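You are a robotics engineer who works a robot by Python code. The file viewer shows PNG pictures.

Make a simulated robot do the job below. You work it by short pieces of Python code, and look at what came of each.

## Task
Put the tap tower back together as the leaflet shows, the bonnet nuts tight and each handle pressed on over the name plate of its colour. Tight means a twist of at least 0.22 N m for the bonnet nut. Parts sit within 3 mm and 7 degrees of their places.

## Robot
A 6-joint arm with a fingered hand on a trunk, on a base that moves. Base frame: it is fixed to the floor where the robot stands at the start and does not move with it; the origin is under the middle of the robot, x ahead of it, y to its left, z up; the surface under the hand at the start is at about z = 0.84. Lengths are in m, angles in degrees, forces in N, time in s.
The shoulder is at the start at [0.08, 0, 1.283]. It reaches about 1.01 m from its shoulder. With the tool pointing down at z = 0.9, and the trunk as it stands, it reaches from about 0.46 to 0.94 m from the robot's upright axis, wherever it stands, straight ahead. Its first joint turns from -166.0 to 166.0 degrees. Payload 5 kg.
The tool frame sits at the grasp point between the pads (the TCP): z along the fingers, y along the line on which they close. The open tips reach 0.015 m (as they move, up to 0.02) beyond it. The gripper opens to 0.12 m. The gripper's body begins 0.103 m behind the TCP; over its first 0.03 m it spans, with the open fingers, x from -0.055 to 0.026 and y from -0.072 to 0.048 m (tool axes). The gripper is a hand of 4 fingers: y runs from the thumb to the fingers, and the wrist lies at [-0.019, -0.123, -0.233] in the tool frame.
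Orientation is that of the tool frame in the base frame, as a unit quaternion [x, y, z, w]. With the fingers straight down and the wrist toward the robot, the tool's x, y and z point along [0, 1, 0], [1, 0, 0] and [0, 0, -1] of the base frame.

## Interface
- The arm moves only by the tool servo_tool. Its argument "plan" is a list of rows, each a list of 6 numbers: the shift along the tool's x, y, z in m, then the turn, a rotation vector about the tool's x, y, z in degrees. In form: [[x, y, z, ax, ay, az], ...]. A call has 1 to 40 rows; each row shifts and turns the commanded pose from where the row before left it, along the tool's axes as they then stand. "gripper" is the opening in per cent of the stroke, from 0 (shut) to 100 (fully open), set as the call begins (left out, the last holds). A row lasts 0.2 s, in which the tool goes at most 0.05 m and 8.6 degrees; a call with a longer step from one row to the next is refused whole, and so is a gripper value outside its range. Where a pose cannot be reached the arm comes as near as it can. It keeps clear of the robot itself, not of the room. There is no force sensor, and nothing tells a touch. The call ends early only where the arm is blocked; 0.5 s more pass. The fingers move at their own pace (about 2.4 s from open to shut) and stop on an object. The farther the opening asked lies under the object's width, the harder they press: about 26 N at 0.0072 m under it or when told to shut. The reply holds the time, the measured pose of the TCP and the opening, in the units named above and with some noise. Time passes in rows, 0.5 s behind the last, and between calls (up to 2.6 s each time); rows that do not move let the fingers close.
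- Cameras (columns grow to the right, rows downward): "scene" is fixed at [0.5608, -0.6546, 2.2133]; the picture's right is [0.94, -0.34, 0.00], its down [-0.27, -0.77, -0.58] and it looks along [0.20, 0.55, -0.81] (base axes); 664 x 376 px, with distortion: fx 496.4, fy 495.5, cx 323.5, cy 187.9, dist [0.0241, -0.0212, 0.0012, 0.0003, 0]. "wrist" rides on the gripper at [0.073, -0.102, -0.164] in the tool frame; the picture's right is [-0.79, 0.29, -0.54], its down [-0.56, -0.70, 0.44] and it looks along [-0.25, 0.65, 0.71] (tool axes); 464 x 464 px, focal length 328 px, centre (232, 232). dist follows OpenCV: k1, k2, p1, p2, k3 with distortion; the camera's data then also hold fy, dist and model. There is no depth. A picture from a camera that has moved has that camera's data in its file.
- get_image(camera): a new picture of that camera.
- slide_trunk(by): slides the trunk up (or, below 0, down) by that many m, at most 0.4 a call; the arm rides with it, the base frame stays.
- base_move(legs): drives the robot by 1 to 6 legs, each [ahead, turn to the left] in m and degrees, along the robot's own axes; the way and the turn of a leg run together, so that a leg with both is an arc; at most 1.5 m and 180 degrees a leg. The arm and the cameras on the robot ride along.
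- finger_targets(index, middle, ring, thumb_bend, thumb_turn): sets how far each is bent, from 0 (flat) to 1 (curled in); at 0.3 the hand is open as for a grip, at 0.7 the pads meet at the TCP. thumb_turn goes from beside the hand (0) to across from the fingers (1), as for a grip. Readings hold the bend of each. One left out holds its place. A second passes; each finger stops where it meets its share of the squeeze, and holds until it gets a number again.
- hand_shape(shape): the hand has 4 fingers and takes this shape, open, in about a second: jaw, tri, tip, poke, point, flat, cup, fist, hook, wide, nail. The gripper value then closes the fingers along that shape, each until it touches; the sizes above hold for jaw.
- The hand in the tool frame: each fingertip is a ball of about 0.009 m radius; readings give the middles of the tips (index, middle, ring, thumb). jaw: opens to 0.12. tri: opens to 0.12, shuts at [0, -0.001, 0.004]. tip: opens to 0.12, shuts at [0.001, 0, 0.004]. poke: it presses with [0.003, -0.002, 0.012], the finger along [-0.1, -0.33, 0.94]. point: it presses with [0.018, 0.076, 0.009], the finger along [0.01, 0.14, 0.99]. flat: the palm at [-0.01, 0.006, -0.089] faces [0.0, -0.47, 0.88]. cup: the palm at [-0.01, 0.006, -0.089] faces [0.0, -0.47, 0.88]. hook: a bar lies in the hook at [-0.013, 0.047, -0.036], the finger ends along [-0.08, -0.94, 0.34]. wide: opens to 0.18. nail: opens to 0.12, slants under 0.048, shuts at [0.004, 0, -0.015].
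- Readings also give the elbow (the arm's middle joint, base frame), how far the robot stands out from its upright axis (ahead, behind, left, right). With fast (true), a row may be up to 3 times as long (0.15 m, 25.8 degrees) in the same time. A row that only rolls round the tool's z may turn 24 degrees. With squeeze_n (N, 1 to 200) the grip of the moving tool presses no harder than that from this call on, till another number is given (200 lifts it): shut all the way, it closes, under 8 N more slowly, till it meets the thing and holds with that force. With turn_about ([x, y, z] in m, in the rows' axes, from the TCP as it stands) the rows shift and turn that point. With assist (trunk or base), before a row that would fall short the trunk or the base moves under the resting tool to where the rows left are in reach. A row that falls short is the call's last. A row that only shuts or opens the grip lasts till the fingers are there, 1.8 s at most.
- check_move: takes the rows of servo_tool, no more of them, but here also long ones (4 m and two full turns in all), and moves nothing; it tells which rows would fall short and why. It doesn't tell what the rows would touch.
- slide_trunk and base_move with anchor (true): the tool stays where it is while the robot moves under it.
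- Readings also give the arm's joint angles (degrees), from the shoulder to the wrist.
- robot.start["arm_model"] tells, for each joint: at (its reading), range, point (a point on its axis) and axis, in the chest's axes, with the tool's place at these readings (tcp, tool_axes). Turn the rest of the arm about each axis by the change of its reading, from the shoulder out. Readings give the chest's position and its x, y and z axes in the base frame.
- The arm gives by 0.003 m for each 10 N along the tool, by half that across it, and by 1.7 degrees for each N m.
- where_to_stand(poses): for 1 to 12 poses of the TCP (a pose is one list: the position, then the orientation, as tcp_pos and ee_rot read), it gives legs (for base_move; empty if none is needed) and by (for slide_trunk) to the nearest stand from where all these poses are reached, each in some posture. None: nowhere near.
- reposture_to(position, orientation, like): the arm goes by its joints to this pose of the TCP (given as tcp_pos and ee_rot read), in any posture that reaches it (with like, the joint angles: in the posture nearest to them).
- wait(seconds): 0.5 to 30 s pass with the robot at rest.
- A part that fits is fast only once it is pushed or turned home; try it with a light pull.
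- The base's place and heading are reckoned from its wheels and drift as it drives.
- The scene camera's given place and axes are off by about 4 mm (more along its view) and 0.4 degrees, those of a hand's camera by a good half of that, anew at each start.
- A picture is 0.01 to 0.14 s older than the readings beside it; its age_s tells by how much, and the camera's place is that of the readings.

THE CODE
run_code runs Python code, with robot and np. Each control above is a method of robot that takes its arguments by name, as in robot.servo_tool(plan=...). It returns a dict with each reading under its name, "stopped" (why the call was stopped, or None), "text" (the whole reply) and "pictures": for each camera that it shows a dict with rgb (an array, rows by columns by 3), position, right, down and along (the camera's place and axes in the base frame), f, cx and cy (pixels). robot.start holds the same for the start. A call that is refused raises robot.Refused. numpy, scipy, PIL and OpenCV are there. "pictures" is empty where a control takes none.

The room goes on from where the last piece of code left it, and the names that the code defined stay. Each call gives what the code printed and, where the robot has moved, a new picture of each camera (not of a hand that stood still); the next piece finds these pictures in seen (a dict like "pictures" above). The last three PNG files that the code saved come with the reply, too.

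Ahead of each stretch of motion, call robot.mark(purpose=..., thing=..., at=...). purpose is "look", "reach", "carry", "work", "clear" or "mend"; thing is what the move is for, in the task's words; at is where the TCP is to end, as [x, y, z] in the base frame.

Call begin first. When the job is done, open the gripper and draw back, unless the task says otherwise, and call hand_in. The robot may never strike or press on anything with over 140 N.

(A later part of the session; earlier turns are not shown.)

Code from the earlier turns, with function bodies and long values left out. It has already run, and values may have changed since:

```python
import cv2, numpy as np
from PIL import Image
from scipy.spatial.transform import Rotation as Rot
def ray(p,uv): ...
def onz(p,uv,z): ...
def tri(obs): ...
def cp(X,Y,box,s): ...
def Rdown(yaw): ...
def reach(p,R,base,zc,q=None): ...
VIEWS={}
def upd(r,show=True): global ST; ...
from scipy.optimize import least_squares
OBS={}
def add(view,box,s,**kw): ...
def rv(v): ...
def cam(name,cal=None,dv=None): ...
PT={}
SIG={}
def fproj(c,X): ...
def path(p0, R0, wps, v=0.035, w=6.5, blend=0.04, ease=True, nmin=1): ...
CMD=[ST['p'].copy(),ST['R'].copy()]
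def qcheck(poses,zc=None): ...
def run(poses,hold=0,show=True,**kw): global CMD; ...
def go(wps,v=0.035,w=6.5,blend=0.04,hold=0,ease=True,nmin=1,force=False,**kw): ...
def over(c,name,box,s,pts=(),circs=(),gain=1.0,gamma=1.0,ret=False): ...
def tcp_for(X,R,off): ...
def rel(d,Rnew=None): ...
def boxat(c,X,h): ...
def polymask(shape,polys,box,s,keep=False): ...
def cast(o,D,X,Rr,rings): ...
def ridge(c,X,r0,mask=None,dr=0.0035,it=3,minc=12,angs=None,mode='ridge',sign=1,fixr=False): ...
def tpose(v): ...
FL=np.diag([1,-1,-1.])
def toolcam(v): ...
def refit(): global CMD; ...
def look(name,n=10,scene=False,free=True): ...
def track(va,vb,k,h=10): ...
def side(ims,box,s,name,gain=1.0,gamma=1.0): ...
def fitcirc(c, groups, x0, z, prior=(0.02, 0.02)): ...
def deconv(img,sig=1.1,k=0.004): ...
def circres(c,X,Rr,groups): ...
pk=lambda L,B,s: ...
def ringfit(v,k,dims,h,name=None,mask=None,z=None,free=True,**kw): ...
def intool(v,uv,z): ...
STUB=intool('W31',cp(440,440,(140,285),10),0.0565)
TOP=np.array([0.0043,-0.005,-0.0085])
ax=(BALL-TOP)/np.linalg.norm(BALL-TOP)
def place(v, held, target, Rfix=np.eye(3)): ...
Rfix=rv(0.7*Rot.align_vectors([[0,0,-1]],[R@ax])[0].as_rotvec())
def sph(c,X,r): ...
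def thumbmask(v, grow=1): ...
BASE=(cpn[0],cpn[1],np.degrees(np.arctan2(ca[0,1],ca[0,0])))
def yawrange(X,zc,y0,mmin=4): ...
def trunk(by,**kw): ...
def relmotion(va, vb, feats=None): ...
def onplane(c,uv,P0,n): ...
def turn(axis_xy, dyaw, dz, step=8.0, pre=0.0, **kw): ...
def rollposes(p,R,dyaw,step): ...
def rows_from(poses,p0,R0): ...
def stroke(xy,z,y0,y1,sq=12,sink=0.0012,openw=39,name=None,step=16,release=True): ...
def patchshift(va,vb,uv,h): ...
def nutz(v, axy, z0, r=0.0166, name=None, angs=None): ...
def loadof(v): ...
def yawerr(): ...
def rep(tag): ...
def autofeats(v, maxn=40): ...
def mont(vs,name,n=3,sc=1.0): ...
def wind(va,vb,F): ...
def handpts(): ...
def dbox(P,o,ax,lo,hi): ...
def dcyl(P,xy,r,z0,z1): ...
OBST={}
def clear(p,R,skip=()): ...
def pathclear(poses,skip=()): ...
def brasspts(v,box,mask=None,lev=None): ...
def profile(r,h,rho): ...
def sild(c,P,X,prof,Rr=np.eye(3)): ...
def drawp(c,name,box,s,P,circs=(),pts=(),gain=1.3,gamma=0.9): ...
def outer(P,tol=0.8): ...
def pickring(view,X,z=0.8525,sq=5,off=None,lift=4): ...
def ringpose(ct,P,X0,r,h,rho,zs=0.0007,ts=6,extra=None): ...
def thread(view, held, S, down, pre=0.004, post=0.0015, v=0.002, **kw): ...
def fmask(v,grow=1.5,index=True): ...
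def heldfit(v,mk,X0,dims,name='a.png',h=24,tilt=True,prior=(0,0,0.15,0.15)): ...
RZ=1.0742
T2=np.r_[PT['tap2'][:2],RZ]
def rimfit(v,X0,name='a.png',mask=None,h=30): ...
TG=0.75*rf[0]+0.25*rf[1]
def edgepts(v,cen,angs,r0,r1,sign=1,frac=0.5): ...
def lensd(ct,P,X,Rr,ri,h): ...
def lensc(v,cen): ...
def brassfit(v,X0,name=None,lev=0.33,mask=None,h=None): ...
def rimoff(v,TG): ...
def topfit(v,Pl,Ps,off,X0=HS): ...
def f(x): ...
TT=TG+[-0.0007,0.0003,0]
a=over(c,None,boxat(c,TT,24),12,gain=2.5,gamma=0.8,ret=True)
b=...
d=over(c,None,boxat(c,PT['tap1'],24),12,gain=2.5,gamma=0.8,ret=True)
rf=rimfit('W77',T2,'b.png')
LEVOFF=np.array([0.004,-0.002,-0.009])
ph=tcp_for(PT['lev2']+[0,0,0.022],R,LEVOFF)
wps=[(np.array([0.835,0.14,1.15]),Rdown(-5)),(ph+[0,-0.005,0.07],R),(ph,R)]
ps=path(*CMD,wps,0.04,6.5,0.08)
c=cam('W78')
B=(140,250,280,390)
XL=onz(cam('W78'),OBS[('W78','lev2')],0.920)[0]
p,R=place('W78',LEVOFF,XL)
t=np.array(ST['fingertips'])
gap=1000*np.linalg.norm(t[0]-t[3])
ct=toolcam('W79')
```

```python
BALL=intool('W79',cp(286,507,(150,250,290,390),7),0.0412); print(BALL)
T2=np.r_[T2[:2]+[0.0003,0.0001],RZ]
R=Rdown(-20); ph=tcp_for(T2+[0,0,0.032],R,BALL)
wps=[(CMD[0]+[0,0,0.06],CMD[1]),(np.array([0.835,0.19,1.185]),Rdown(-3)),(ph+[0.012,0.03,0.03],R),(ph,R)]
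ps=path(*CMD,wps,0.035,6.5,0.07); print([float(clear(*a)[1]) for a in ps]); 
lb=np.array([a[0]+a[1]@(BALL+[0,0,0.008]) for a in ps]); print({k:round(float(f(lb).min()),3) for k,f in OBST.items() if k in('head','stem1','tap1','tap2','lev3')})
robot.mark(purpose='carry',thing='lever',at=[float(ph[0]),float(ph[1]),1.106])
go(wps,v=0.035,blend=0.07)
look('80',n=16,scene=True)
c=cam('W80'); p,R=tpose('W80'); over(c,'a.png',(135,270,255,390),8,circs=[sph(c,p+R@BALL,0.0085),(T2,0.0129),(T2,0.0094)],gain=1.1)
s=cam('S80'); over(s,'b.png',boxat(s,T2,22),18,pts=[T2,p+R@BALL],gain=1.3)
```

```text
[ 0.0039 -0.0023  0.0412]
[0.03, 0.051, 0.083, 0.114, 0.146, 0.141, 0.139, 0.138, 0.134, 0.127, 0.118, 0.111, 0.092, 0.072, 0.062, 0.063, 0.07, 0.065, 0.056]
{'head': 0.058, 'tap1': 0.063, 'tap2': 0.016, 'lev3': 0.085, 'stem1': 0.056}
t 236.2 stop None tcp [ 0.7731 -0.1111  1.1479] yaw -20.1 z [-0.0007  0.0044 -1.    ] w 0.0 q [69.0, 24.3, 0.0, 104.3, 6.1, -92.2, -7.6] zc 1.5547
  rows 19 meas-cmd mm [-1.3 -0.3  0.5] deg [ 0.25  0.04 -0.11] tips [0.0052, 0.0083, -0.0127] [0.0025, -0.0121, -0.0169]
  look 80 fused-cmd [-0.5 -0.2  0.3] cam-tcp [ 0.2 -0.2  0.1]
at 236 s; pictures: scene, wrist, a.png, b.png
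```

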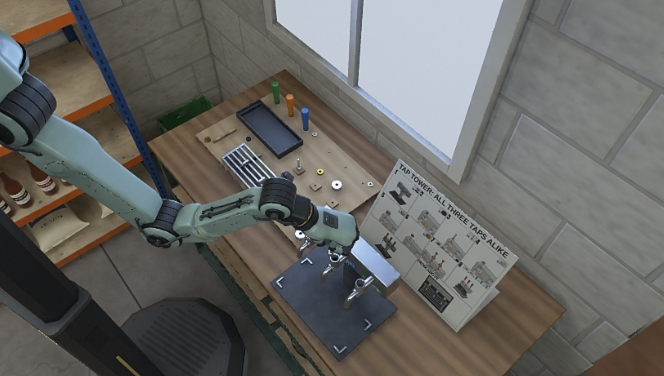

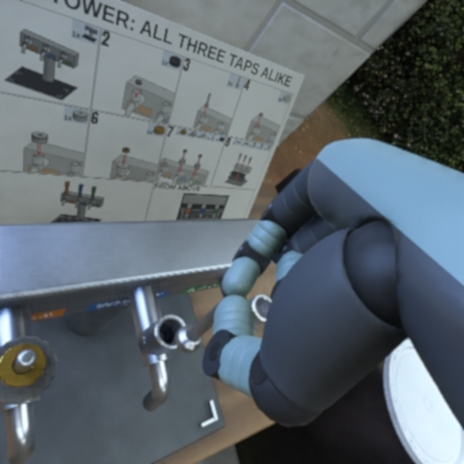

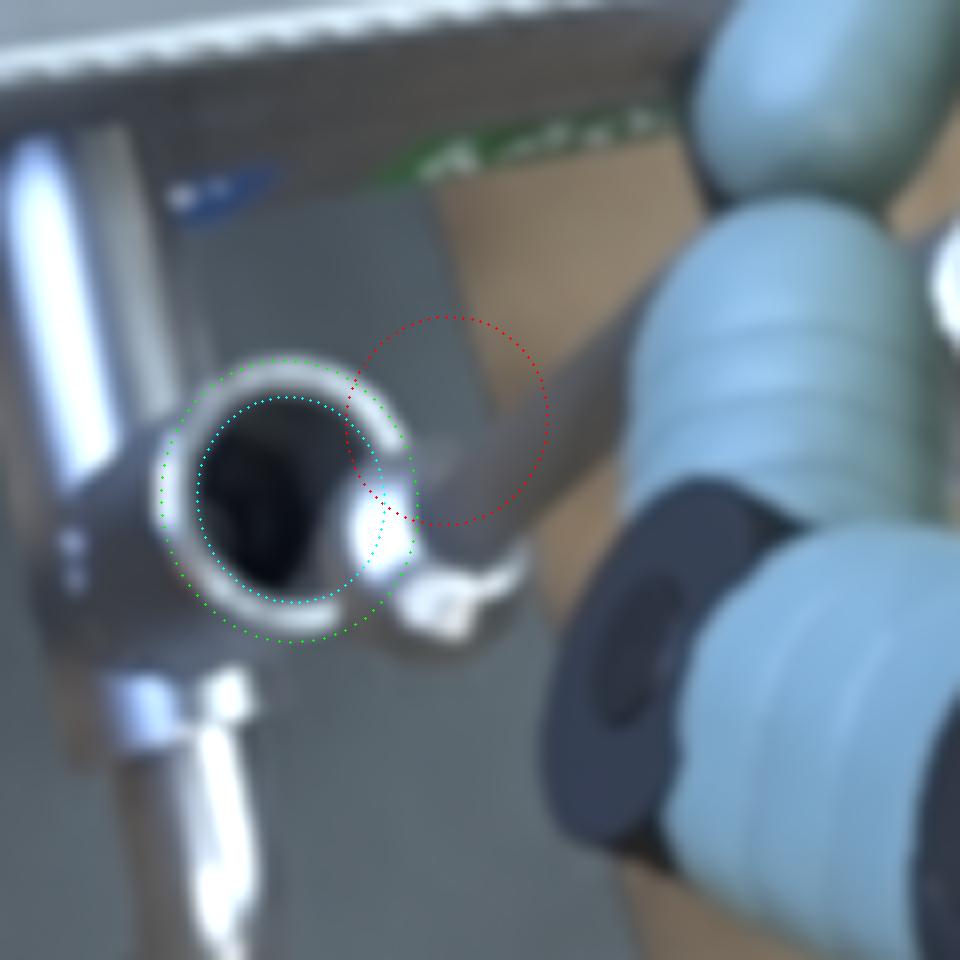

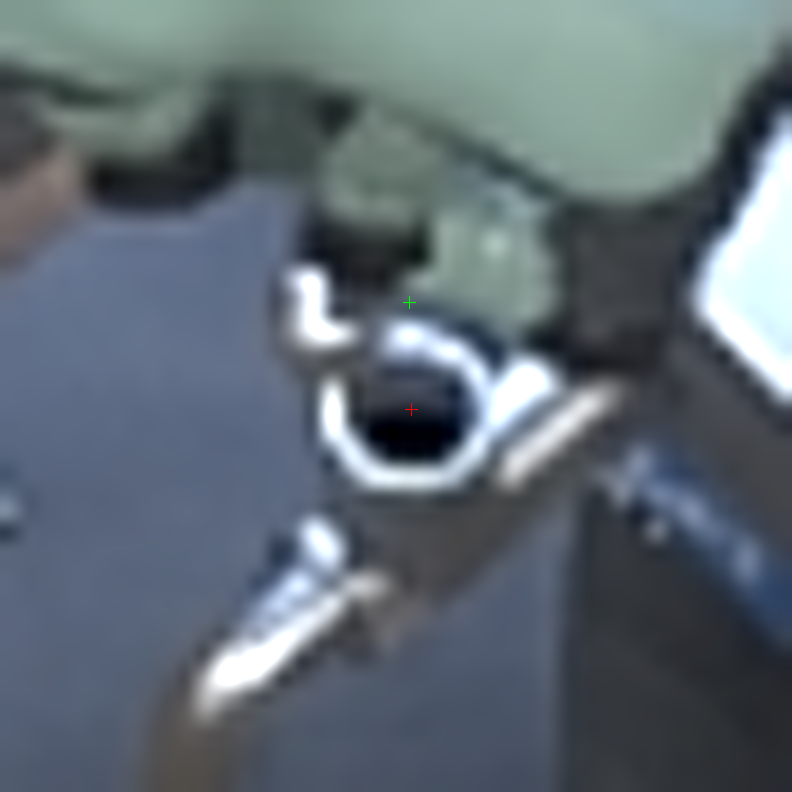

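```python
B=(135,270,255,390); c=cam('W80'); p,R=tpose('W80'); ct=toolcam('W80')
c2=dict(c); c2['rgb']=np.clip(deconv(c['rgb'],k=0.01),0,255); over(c2,'a.png',(160,295,235,365),14,gain=1.8,gamma=0.8)
s=cam('S80'); bs=boxat(s,T2,22)
Xb,e=tri([(c,np.array(cp(428,552,B,8))),(s,np.array(cp(335,318,bs,18))-(np.array(cp(409,403,bs,18))-fproj(s,T2)[0]))]); print(R.T@(Xb-p),e)
for z in (0.036,0.039,0.041,0.043): b=intool('W80',cp(428,552,B,8),z); print(b,np.linalg.norm(b-LEVOFF),(fproj(s,p+R@b)[0]-bs[:2]+.5)*18)
print(TOP,STUB,ax,Rfix)
```

```text
[ 0.0007 -0.0125  0.042 ] [array([ 0. , -0.3]), array([-0.1,  0. ])]
[ 0.0028 -0.0152  0.036 ] 0.046918233349704574 [317.3841 291.4726]
[ 0.0017 -0.014   0.039 ] 0.049522430550563136 [326.2854 308.5269]
[ 0.001  -0.0131  0.041 ] 0.051311966622976726 [332.2054 319.8695]
[ 0.0003 -0.0123  0.043 ] 0.05313920591813887 [338.1142 331.1905]
[ 0.0043 -0.005  -0.0085] [ 0.0026 -0.0031  0.0565] [-0.0195  0.0471  0.9987] [[ 0.9995  0.0004  0.0313]
 [ 0.0004  0.9997 -0.0234]
 [-0.0313  0.0234  0.9992]]
at 236 s; pictures: a.png
```

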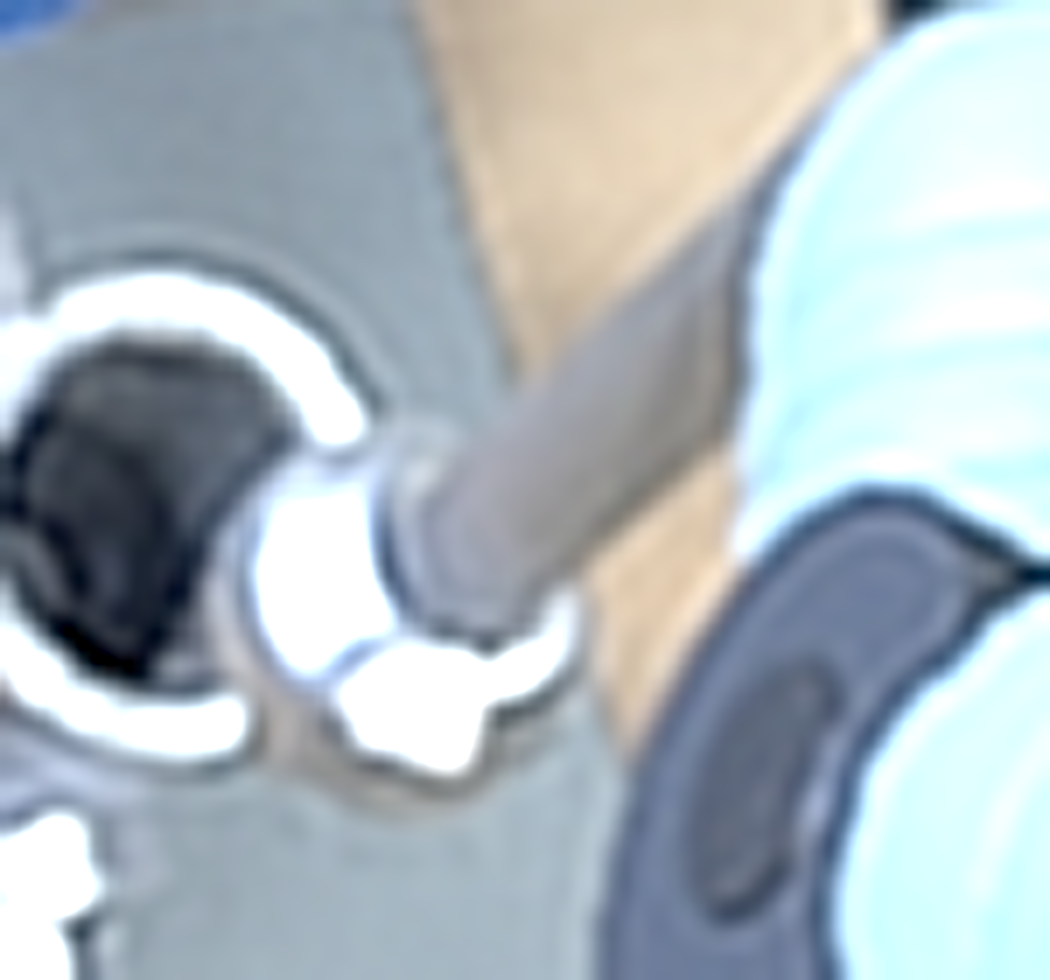

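```python
Bz=(160,295,235,365)
def levfit(v,Pb,Ps,z0=0.0455,name='a.png',Bz=None,extra=None):
    ct=toolcam(v); C=FL@ct['position']; db=ray(ct,Pb)@FL; ds=ray(ct,Ps)@FL; db/=np.linalg.norm(db,axis=1)[:,None]; ds/=np.linalg.norm(ds,axis=1)[:,None]
    t=np.array(VIEWS[v]['st']['fingertips']); pin=np.array([0.004,-0.002,-0.005])
    def f(x):
        b=x[:3]/1000; q=pin+np.r_[x[3:5]/1000,0]; a=(b-q)/np.linalg.norm(b-q); n=np.cross(ds,a); n/=np.linalg.norm(n,axis=1)[:,None]
        return np.r_[(np.linalg.norm(np.cross(b-C,db),axis=1)*1000-x[5])/0.25,(np.abs(n@(b-C))*1000-4.0)/0.25,x[3:5]/0.8,(np.linalg.norm(b-q)-z0)/0.0012,(x[5]-8.6)/0.4,[] if extra is None else extra(b)]
    s=least_squares(f,[3,-5,40,0,0,8.5],loss='soft_l1'); x=s.x; b=x[:3]/1000; q=pin+np.r_[x[3:5]/1000,0]; a=(b-q)/np.linalg.norm(b-q)
    print('ball',b.round(4),'pinch',q.round(4),'axis',a.round(3),'lean %.1f'%np.degrees(np.arccos(a[2])),'r %.1f'%x[5],s.fun.round(1))
    drawp(ct,name,Bz,12,np.vstack([Pb,Ps]),circs=[sph(ct,FL@b,x[5]/1000)],pts=[FL@b,FL@q],gain=1.5,gamma=0.8)
    return b,a
Pb=np.array(pk([(207,610),(225,530),(275,468),(410,418),(583,620),(560,725),(490,795),(410,820),(320,800),(250,745)],Bz,14)); Ps=np.array(pk([(530,375),(620,300),(720,215),(600,553),(660,502),(725,447)],Bz,14))
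BALL,LAX=levfit('W80',Pb,Ps,Bz=Bz)
p,R=tpose('W80'); Rfix=Rot.align_vectors([[0,0,-1]],[R@LAX])[0].as_matrix()
for fr in (1,0.8,0.6):
    Rf=rv(fr*Rot.from_matrix(Rfix).as_rotvec()); a=place('W80',BALL,T2+[0,0,0.025],Rf); b=place('W80',BALL,T2+[0,0,-0.011],Rf); print(fr,qcheck(path(*CMD,[a,b],0.01,3)),clear(*b,skip=('tap2',)))
```

```text
ball [ 0.0018 -0.0139  0.0389] pinch [ 0.003  -0.0022 -0.005 ] axis [-0.026 -0.258  0.966] lean 15.0 r 8.9 [-0.1  0.6  0.1 -0.1 -1.2  0.7  0.9  0.6 -0.6 -0.7  0.4 -0.5 -1.3 -0.5 -0.4 -0.3 -1.3 -0.3 -0.   0.6]
1 (array([24, 26, 30, 33, 37, 37, 37, 38, 39, 40, 40]), array([ 70.3824,  12.2076,   0.    , 106.9104,  10.6403, -68.0721, -10.2202])) ('tap3', np.float64(0.027))
0.8 (array([24, 26, 30, 33, 37, 39, 39, 40, 41, 41]), array([ 69.9391,  14.2655,   0.    , 105.6381,   9.4722, -71.7088,  -9.5579])) ('tap3', np.float64(0.024))
0.6 (array([24, 26, 30, 34, 36, 37, 38, 39, 40]), array([ 69.504 ,  16.3479,   0.    , 104.1191,   8.4036, -75.1449,  -9.0254])) ('tap3', np.float64(0.022))
at 236 s; pictures: a.png
```

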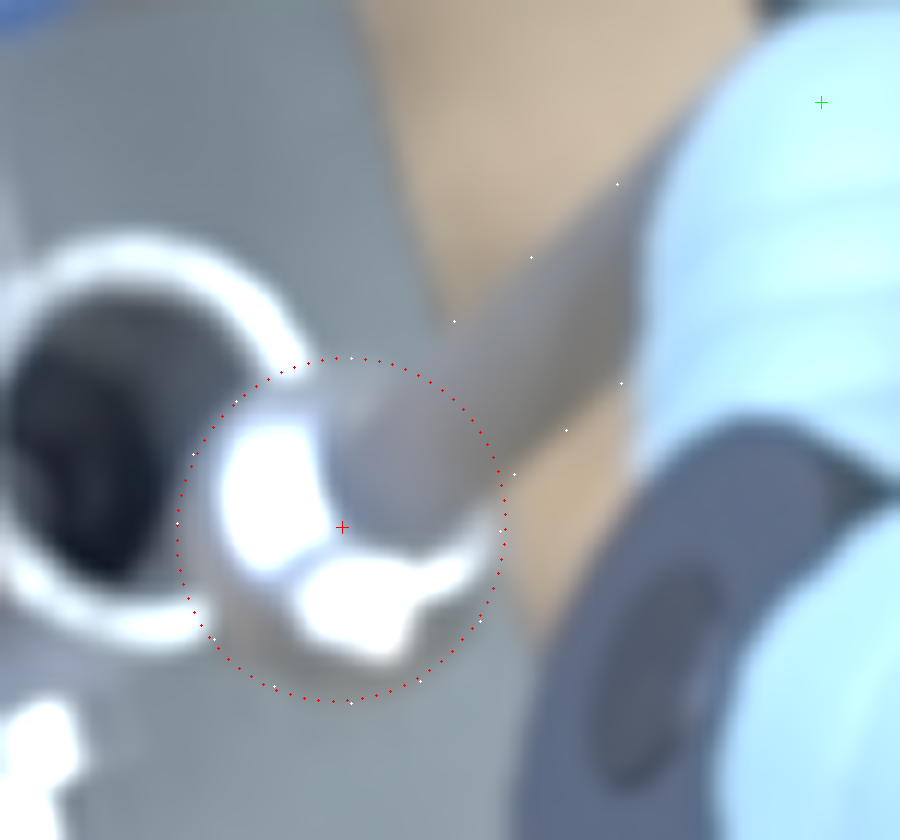

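```python
Rf=rv(0.9*Rot.from_matrix(Rfix).as_rotvec())
go([place('W80',BALL,T2+[0,0,0.027],Rf)],v=0.008,w=3.5)
look('81',n=16,scene=True)
c=cam('W81'); p,R=tpose('W81'); c2=dict(c); c2['rgb']=np.clip(deconv(c['rgb'],k=0.01),0,255); Bz=(145,295,235,375)
over(c2,'a.png',Bz,12,circs=[sph(c,p+R@BALL,0.0089),(T2,0.0129)],gain=1.5,gamma=0.8)
s=cam('S81'); over(s,'b.png',boxat(s,T2,22),18,pts=[T2,p+R@BALL],gain=1.3)
```

```text
t 237.8 stop None tcp [ 0.7769 -0.1091  1.1414] yaw -20.2 z [ 0.2285 -0.0632 -0.9715] w 0.0 q [70.1, 15.3, 0.0, 110.3, 9.6, -75.6, -8.7] zc 1.5547
  rows 6 meas-cmd mm [-0.5  1.3 -0.6] deg [-0.08 -0.1  -0.02] tips [0.0053, 0.0082, -0.014] [0.0026, -0.0126, -0.0162]
  look 81 fused-cmd [-0.3  0.6 -0.3] cam-tcp [-0.5 -0.1 -0.4]
at 238 s; pictures: scene, wrist, a.png, b.png
```

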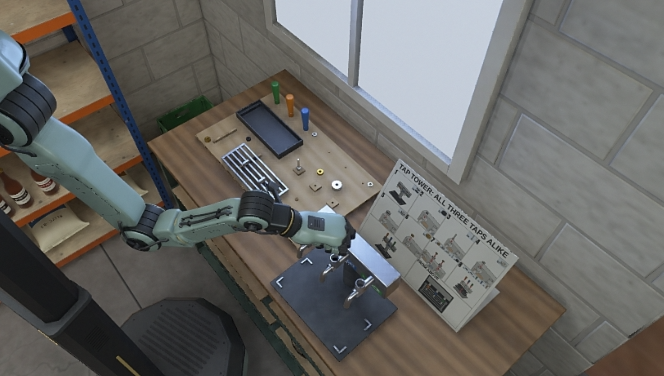

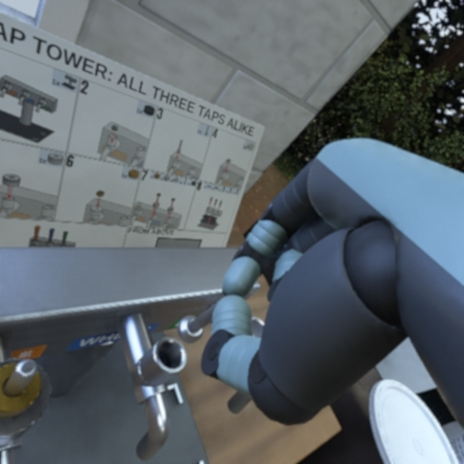

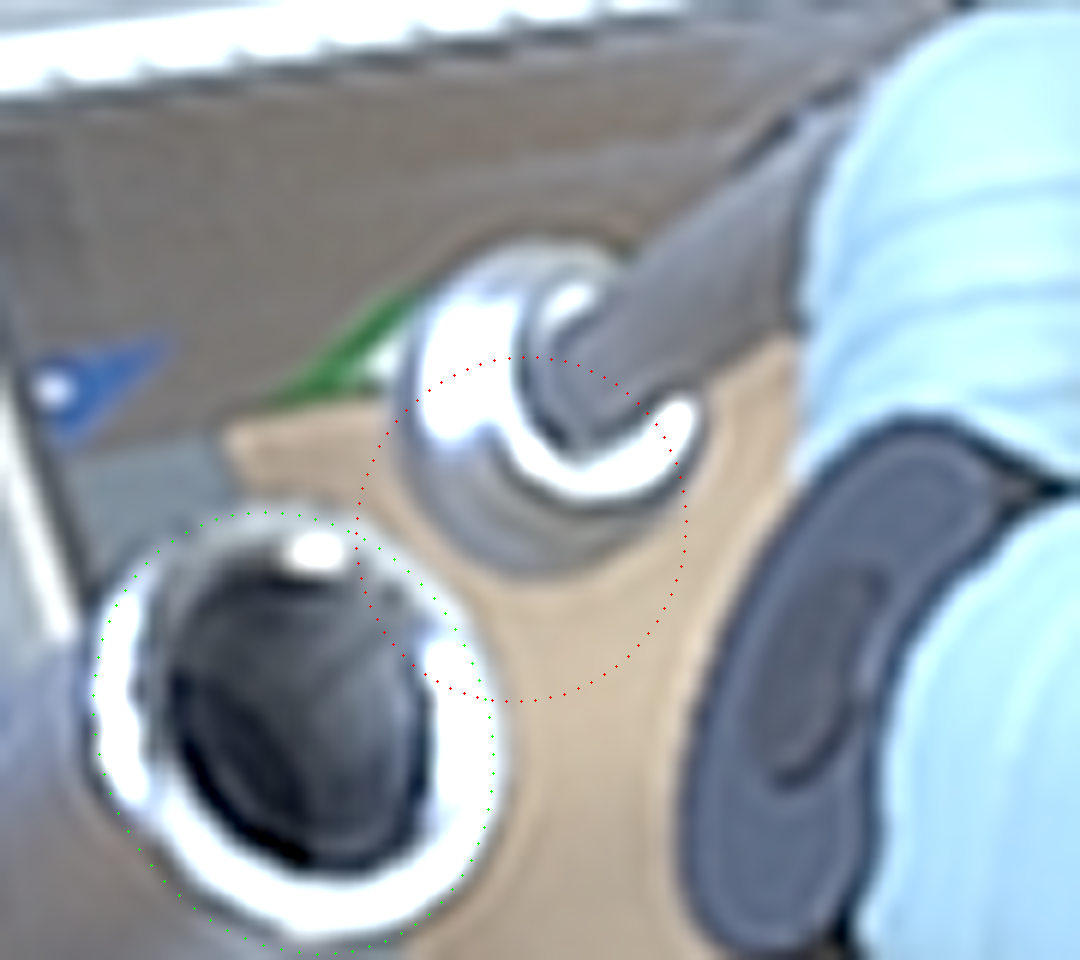

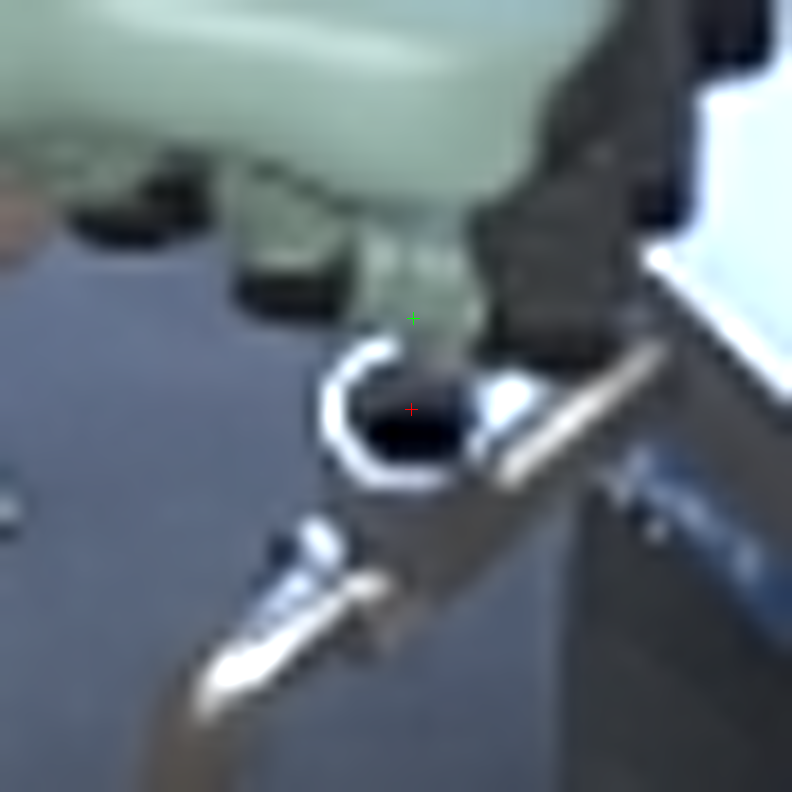

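```python
Pb=np.array(pk([(393,400),(410,320),(470,252),(545,228),(620,248),(708,410),(685,495),(620,558),(530,585),(450,555),(408,490)],Bz,12)); Ps=np.array(pk([(650,240),(730,175),(810,110),(720,378),(780,338)],Bz,12))
BALL,LAX=levfit('W81',Pb,Ps,Bz=Bz)
p,R=tpose('W81'); print('axis in base',(R@LAX).round(3),'ball-rim',(1000*(p+R@BALL-T2)).round(1))
rf=rimfit('W81',T2,'b.png')
```

```text
ball [ 0.0027 -0.0067  0.0399] pinch [ 0.004  -0.0021 -0.005 ] axis [-0.03  -0.102  0.994] lean 6.1 r 9.1 [-1.9 -0.2  1.3  1.5  0.1 -1.4 -0.4  0.   1.7  1.4 -1.1 -0.5  0.2  0.9  0.6  0.8  0.  -0.1 -0.2  1.3]
axis in base [ 0.123 -0.058 -0.991] ball-rim [ 7.3 -1.2 27. ]
   [ 0.99 -0.12  0.  ] 12.8 55 0.32
   [0.93 0.15 0.  ] 11.44 60 0.47
   [0.71 0.35 0.  ] 9.68 59 0.54
at 238 s; pictures: a.png, b.png
```

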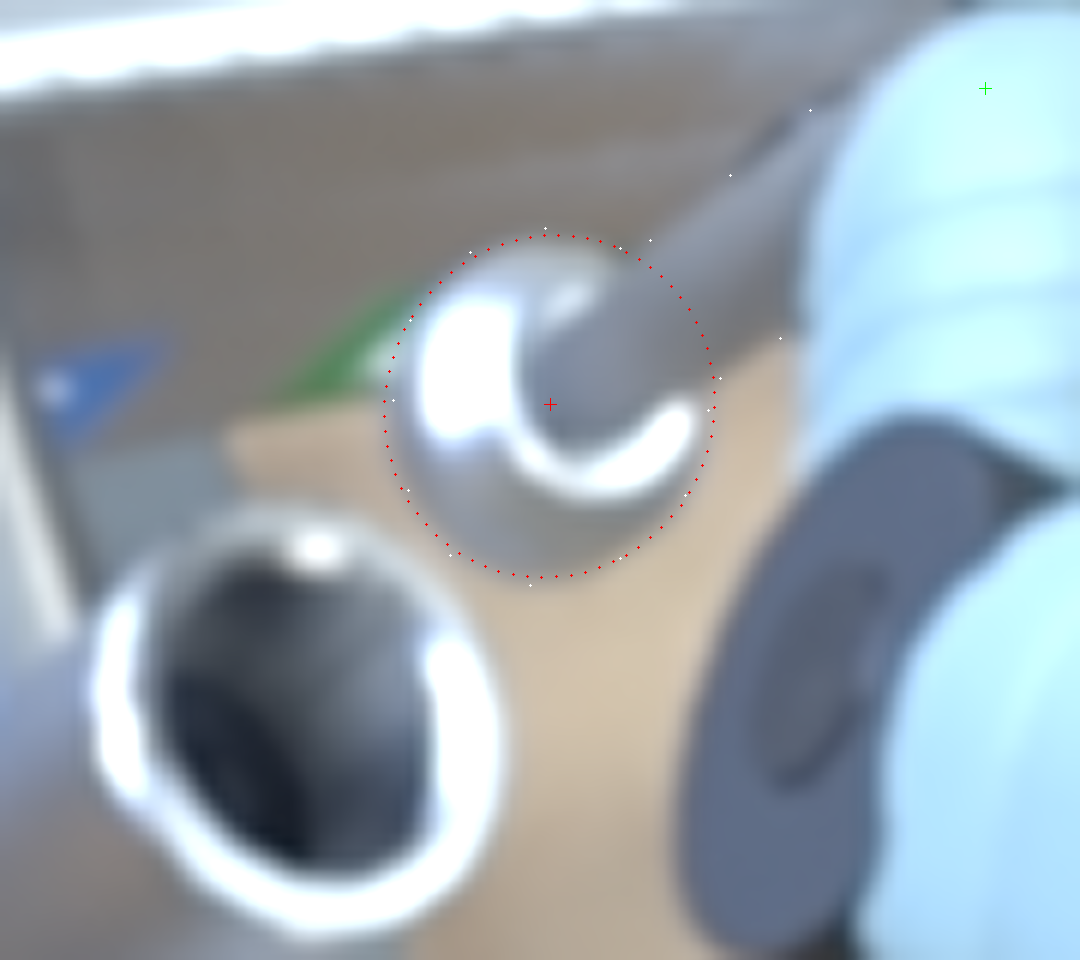

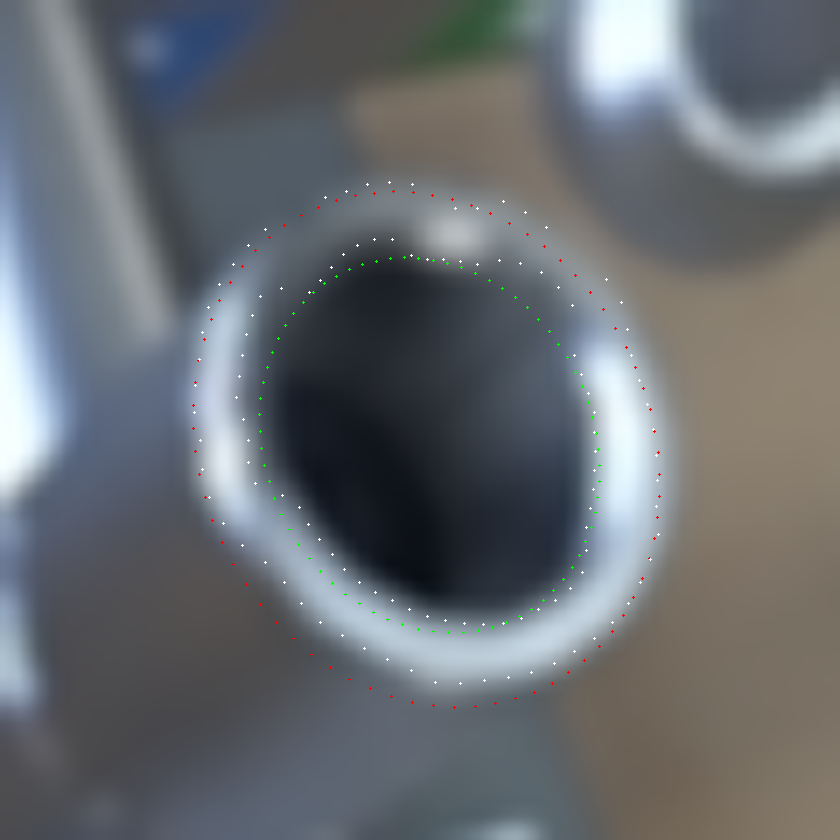

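```python
TG=T2+[0.0006,0,0]
go([place('W81',BALL+LAX*0.004,TG+[0,0,0.013])],v=0.004,nmin=4)
look('82',n=12)
c=cam('W82'); p,R=tpose('W82'); c2=dict(c); c2['rgb']=np.clip(deconv(c['rgb'],k=0.01),0,255)
over(c2,'a.png',Bz,12,circs=[sph(c,p+R@BALL,0.0089),(TG,0.0129)],gain=1.5,gamma=0.8)
```

```text
t 239.4 stop None tcp [ 0.7695 -0.109   1.1308] yaw -20.2 z [ 0.2285 -0.0632 -0.9715] w 0.0 q [70.4, 13.9, 0.0, 110.4, 9.9, -74.5, -9.2] zc 1.5547
  rows 6 meas-cmd mm [-0.5 -0.  -1. ] deg [-0.09 -0.09 -0.01] tips [0.0053, 0.0082, -0.014] [0.0026, -0.0126, -0.0162]
  look 82 fused-cmd [-0.  -0.1 -0.2] cam-tcp [ 0.8 -0.2  1.2]
at 239 s; pictures: scene, wrist, a.png
```

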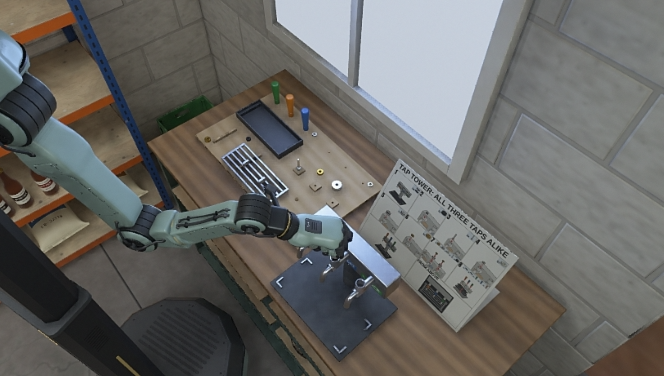

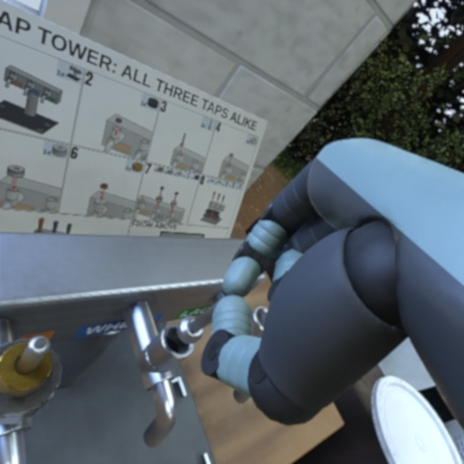

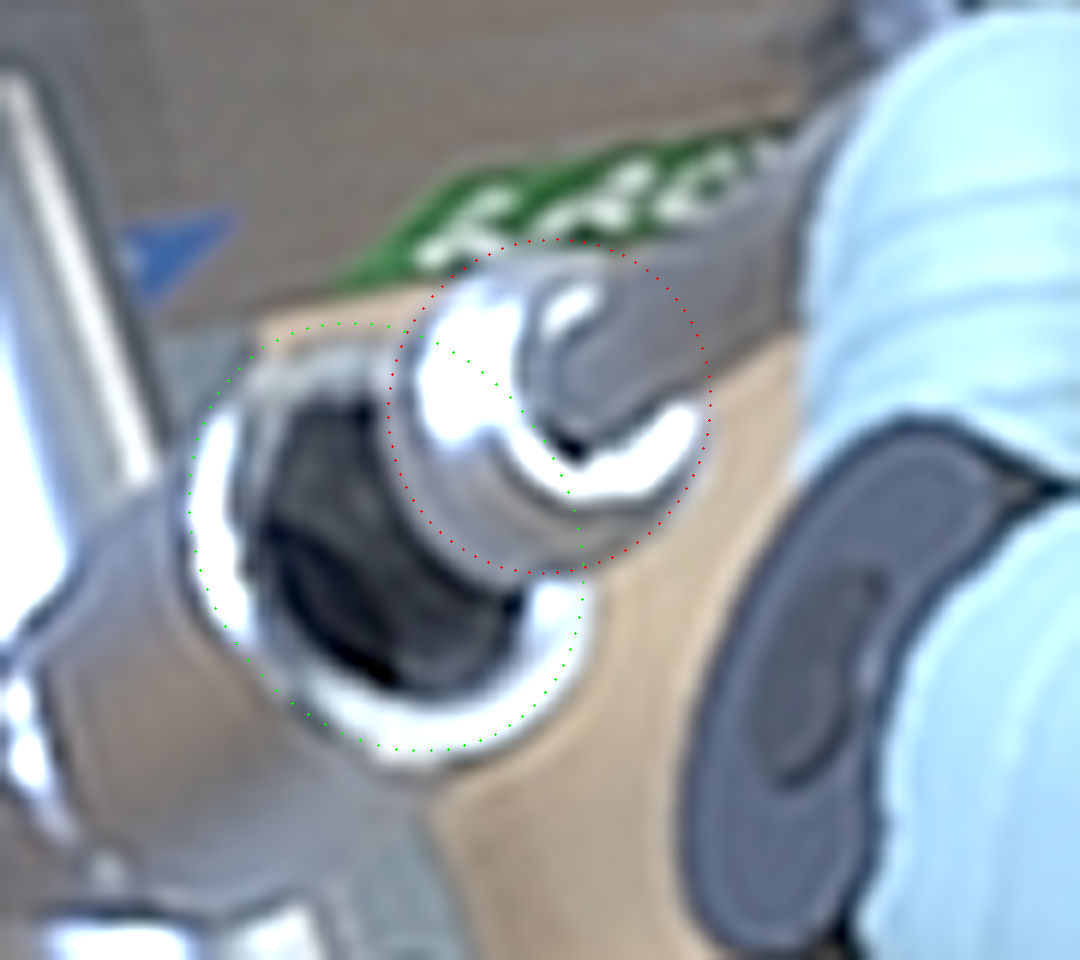

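```python
TG=T2+[0.0001,-0.0001,0]
p,R=tpose('W82'); Rfix=Rot.align_vectors([[0,0,-1]],[R@LAX])[0].as_matrix(); rf_=Rot.from_matrix(Rfix).as_rotvec()
ps=[place('W82',BALL,TG+[0,0,z],rv(fr*rf_)) for z,fr in ((0.014,0),(0.011,0),(0.008,0.1),(0.0055,0.25),(0.0035,0.45),(0.002,0.65),(0.0005,0.85),(-0.001,1),(-0.003,1),(-0.005,1),(-0.007,1),(-0.009,1))]
run(ps)
look('83',n=12,free=False)
c=cam('W83'); p,R=tpose('W83'); c2=dict(c); c2['rgb']=np.clip(deconv(c['rgb'],k=0.01),0,255)
over(c2,'a.png',(145,275,245,375),10,circs=[sph(c,p+R@BALL,0.0089),(TG,0.0129)],gain=1.5,gamma=0.8); print((1000*(p+R@BALL-TG)).round(1))
side([VIEWS[v]['rgb'] for v in ['W33','W34','W83']],(155,270,255,370),5,'c.png',gain=1.3)
```

```text
t 242.0 stop None tcp [ 0.7747 -0.1112  1.1069] yaw -20.5 z [ 0.1042 -0.003  -0.9946] w 0.0 q [70.0, 18.0, 0.0, 103.8, 8.9, -79.9, -8.3] zc 1.5548
  rows 12 meas-cmd mm [-0.  -0.2  1.2] deg [ 0.09  0.05 -0.2 ] tips [0.0053, 0.0082, -0.014] [0.0034, -0.0128, -0.0174]
  look 83 fused-cmd [0.2 0.1 1. ] cam-tcp [ 0.5  0.6 -0.3]
[ 0.2  0.3 -7.7]
at 242 s; pictures: scene, wrist, a.png, c.png
```

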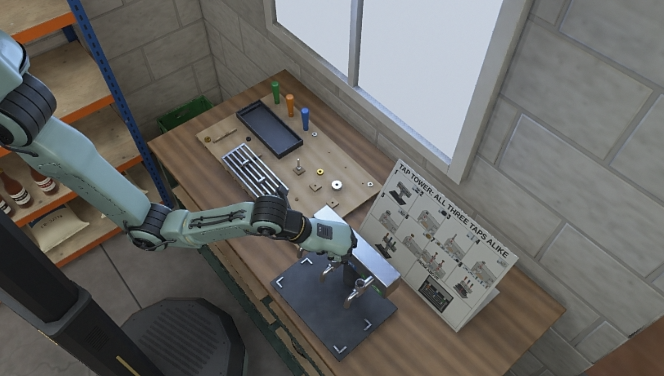

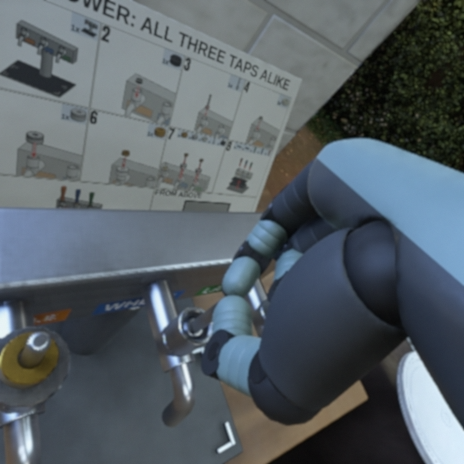

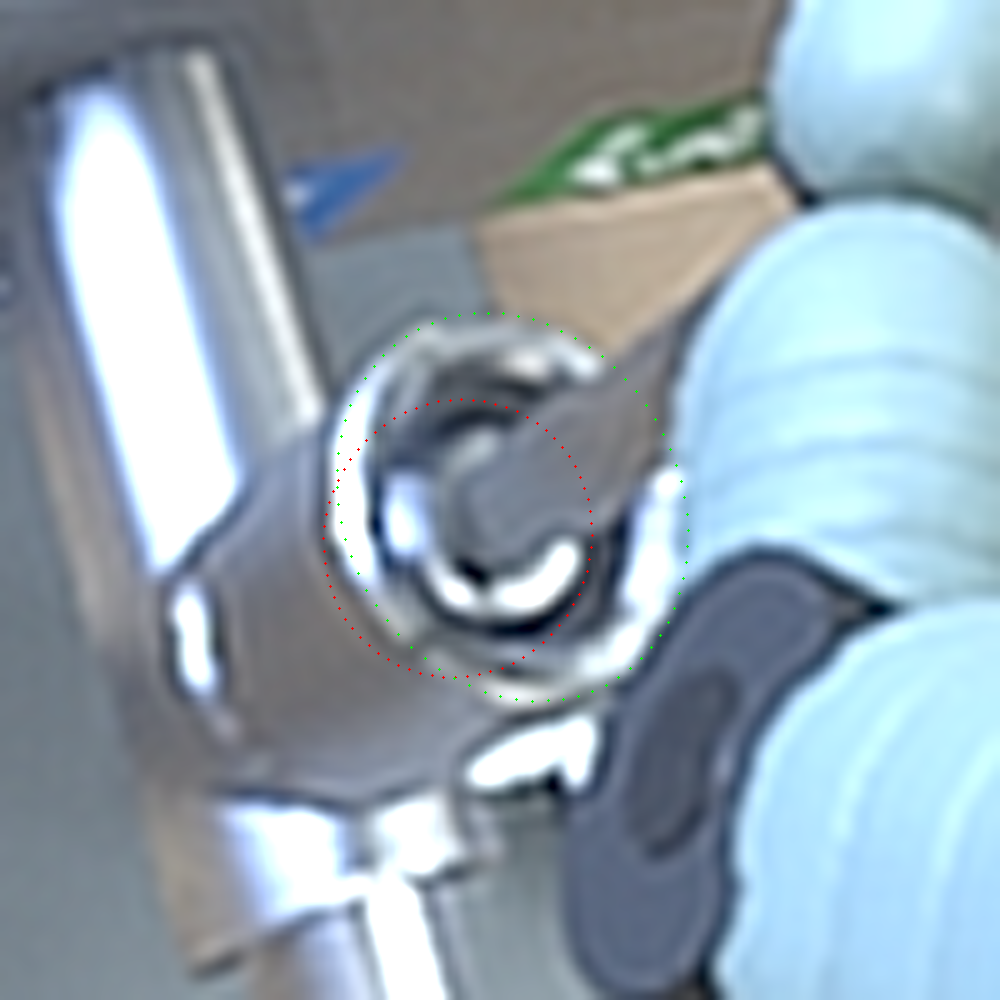

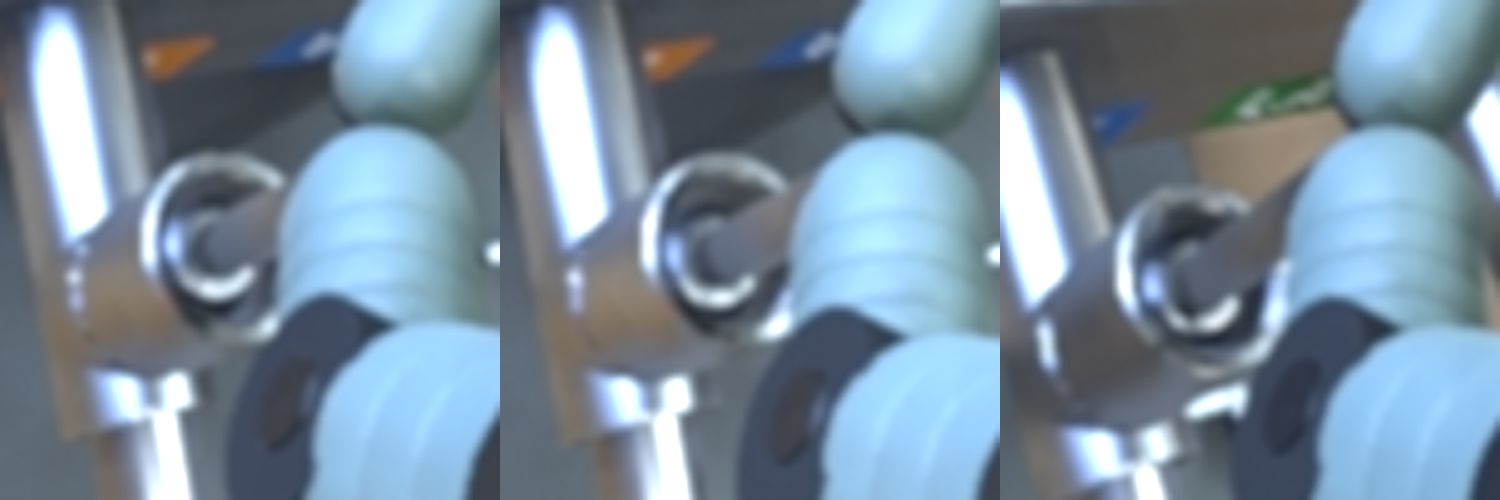

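```python
run([rel([0,0,-0.0008]),rel([0,0,-0.0016])])
robot.mark(purpose='clear',thing='lever',at=[float(CMD[0][0]),float(CMD[0][1]),1.15])
run([],hold=3,gripper=24)
look('84',n=6,free=False)
go([rel([0,0,0.015]),(CMD[0]+[0,0,0.048],Rdown(-20))],v=0.02,w=4,blend=0.008,squeeze_n=200)
look('85',n=16,scene=True)
c=cam('W85'); over(c,'a.png',(135,280,245,390),9,pts=[T2+[0,0,0.0386]],circs=[(T2,0.0129),(T2+[0,0,0.0386],0.004)],gain=1.2)
s=cam('S85'); over(s,'b.png',boxat(s,T2,22),18,pts=[T2,T2+[0,0,0.0386]],gain=1.3)
```

```text
t 242.9 stop None tcp [ 0.7738 -0.1102  1.1061] yaw -20.5 z [ 0.1042 -0.003  -0.9946] w 0.0002 q [70.0, 17.9, 0.0, 103.8, 8.9, -79.8, -8.3] zc 1.5548
  rows 2 meas-cmd mm [-0.9  0.8  2. ] deg [ 0.09  0.05 -0.2 ] tips [0.006, 0.0075, -0.0138] [0.0034, -0.0128, -0.0174]
t 244.6 stop None tcp [ 0.7742 -0.1103  1.1043] yaw -20.5 z [ 0.1042 -0.003  -0.9946] w 0.0283 q [70.0, 17.8, 0.0, 103.7, 8.9, -79.6, -8.3] zc 1.5547
  rows 3 meas-cmd mm [-0.5  0.7  0.2] deg [ 0.09  0.05 -0.2 ] tips [0.0042, 0.0236, -0.0145] [0.0035, -0.0249, -0.0154]
  look 84 fused-cmd [ 0.1  0.6 -0. ] cam-tcp [ 1.2 -0.1 -0.4]
t 246.2 stop None tcp [ 0.7736 -0.1109  1.1516] yaw -20.3 z [-0.0016 -0.0011 -1.    ] w 0.0283 q [68.8, 24.5, 0.0, 104.6, 5.7, -92.4, -7.3] zc 1.5547
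  rows 5 meas-cmd mm [-1.1  0.1 -0.5] deg [-0.07  0.09 -0.27] tips [0.0042, 0.0236, -0.0145] [0.0035, -0.0249, -0.0154]
  look 85 fused-cmd [-0.4 -0.1 -0.1] cam-tcp [ 0.5 -0.6  0.8]
at 246 s; pictures: scene, wrist, a.png, b.png
```

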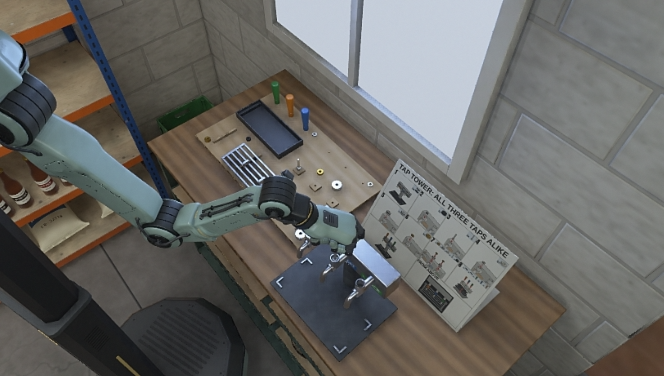

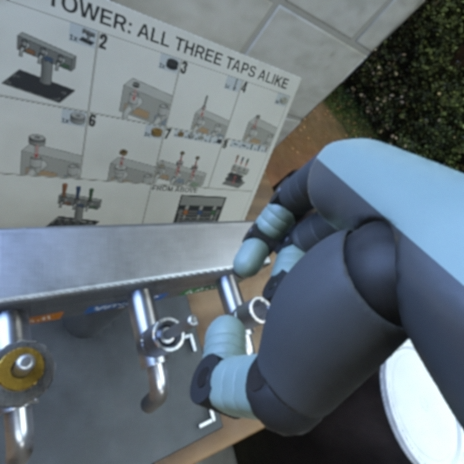

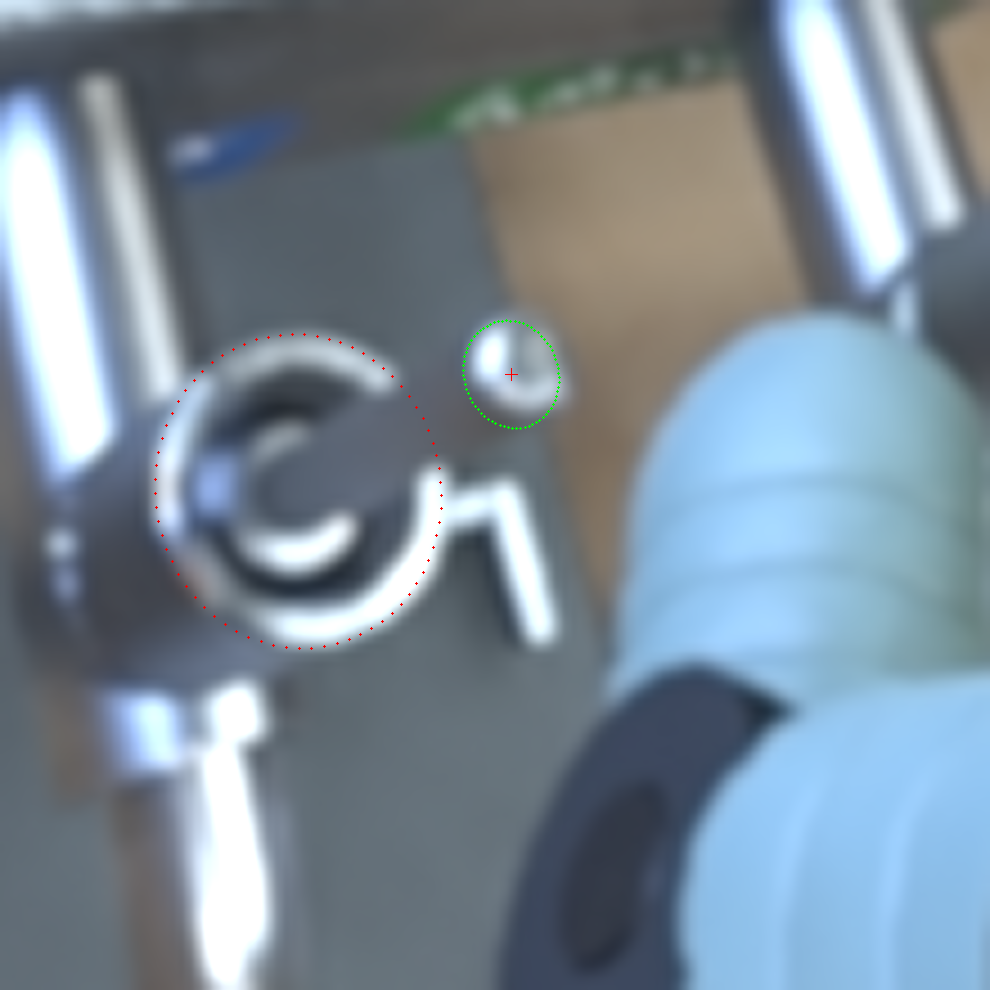

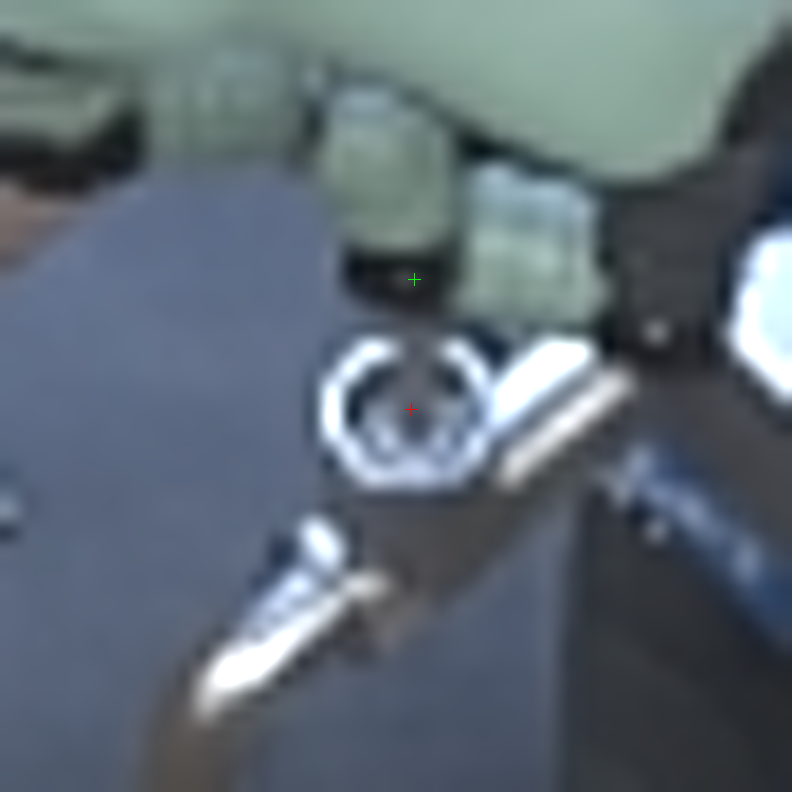

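```python
OBST['stem2']=lambda P:dcyl(P,T2[:2],0.004,1.07,1.1135); del OBST['lev2']
def maxzc(X,yaw,m=8):
    for zc in np.arange(1.555,1.2,-0.01):
        if reach(np.array(X),Rdown(yaw),BASE,zc)[0]>=m: return round(zc,3)
for k,z in dict(wash1=0.8525,wash3=0.8525,nutA=0.872,nutC=0.872,brassM=0.8525,brassF=0.8525,sealB=0.8525,lev3=0.911,gtop=0.94,otop=0.94).items():
    X=np.r_[PT[k][:2],z]; y=np.degrees(np.arctan2(X[1]-0.158,X[0]-0.225)); print(k,X.round(3),'yaw %.0f'%y,maxzc(X,y),maxzc(X,y,15))
print([(v,k) for v,k in OBS if k in('gtop','otop','btop')])
s=cam('S85'); over(s,'a.png',(255,70,335,150),12,pts=[PT['gtop'],PT['otop'],[0.90,0.54,0.954],PT['wash3']],gain=1.2)
c=cam('W2'); over(c,'b.png',(120,130,280,300),6,pts=[PT['gtop'],PT['otop'],[0.90,0.54,0.954],PT['wash3']],gain=1.4)
```

```text
wash1 [1.025 0.219 0.852] yaw 4 1.395 1.395
wash3 [0.924 0.499 0.852] yaw 26 1.445 1.445
nutA [0.742 0.11  0.872] yaw -5 1.555 1.555
nutC [0.916 0.249 0.872] yaw 8 1.555 1.555
brassM [0.883 0.327 0.852] yaw 14 1.555 1.555
brassF [0.55  0.609 0.852] yaw 54 1.555 1.555
sealB [0.69  0.562 0.852] yaw 41 1.555 1.555
lev3 [0.818 0.36  0.911] yaw 19 1.555 1.555
gtop [0.843 0.707 0.94 ] yaw 42 1.425 1.425
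otop [0.873 0.623 0.94 ] yaw 36 1.495 1.495
[('S0', 'gtop'), ('S0', 'otop'), ('S0', 'btop'), ('W2', 'gtop'), ('W2', 'otop'), ('W3', 'gtop')]
at 246 s; pictures: a.png, b.png
```

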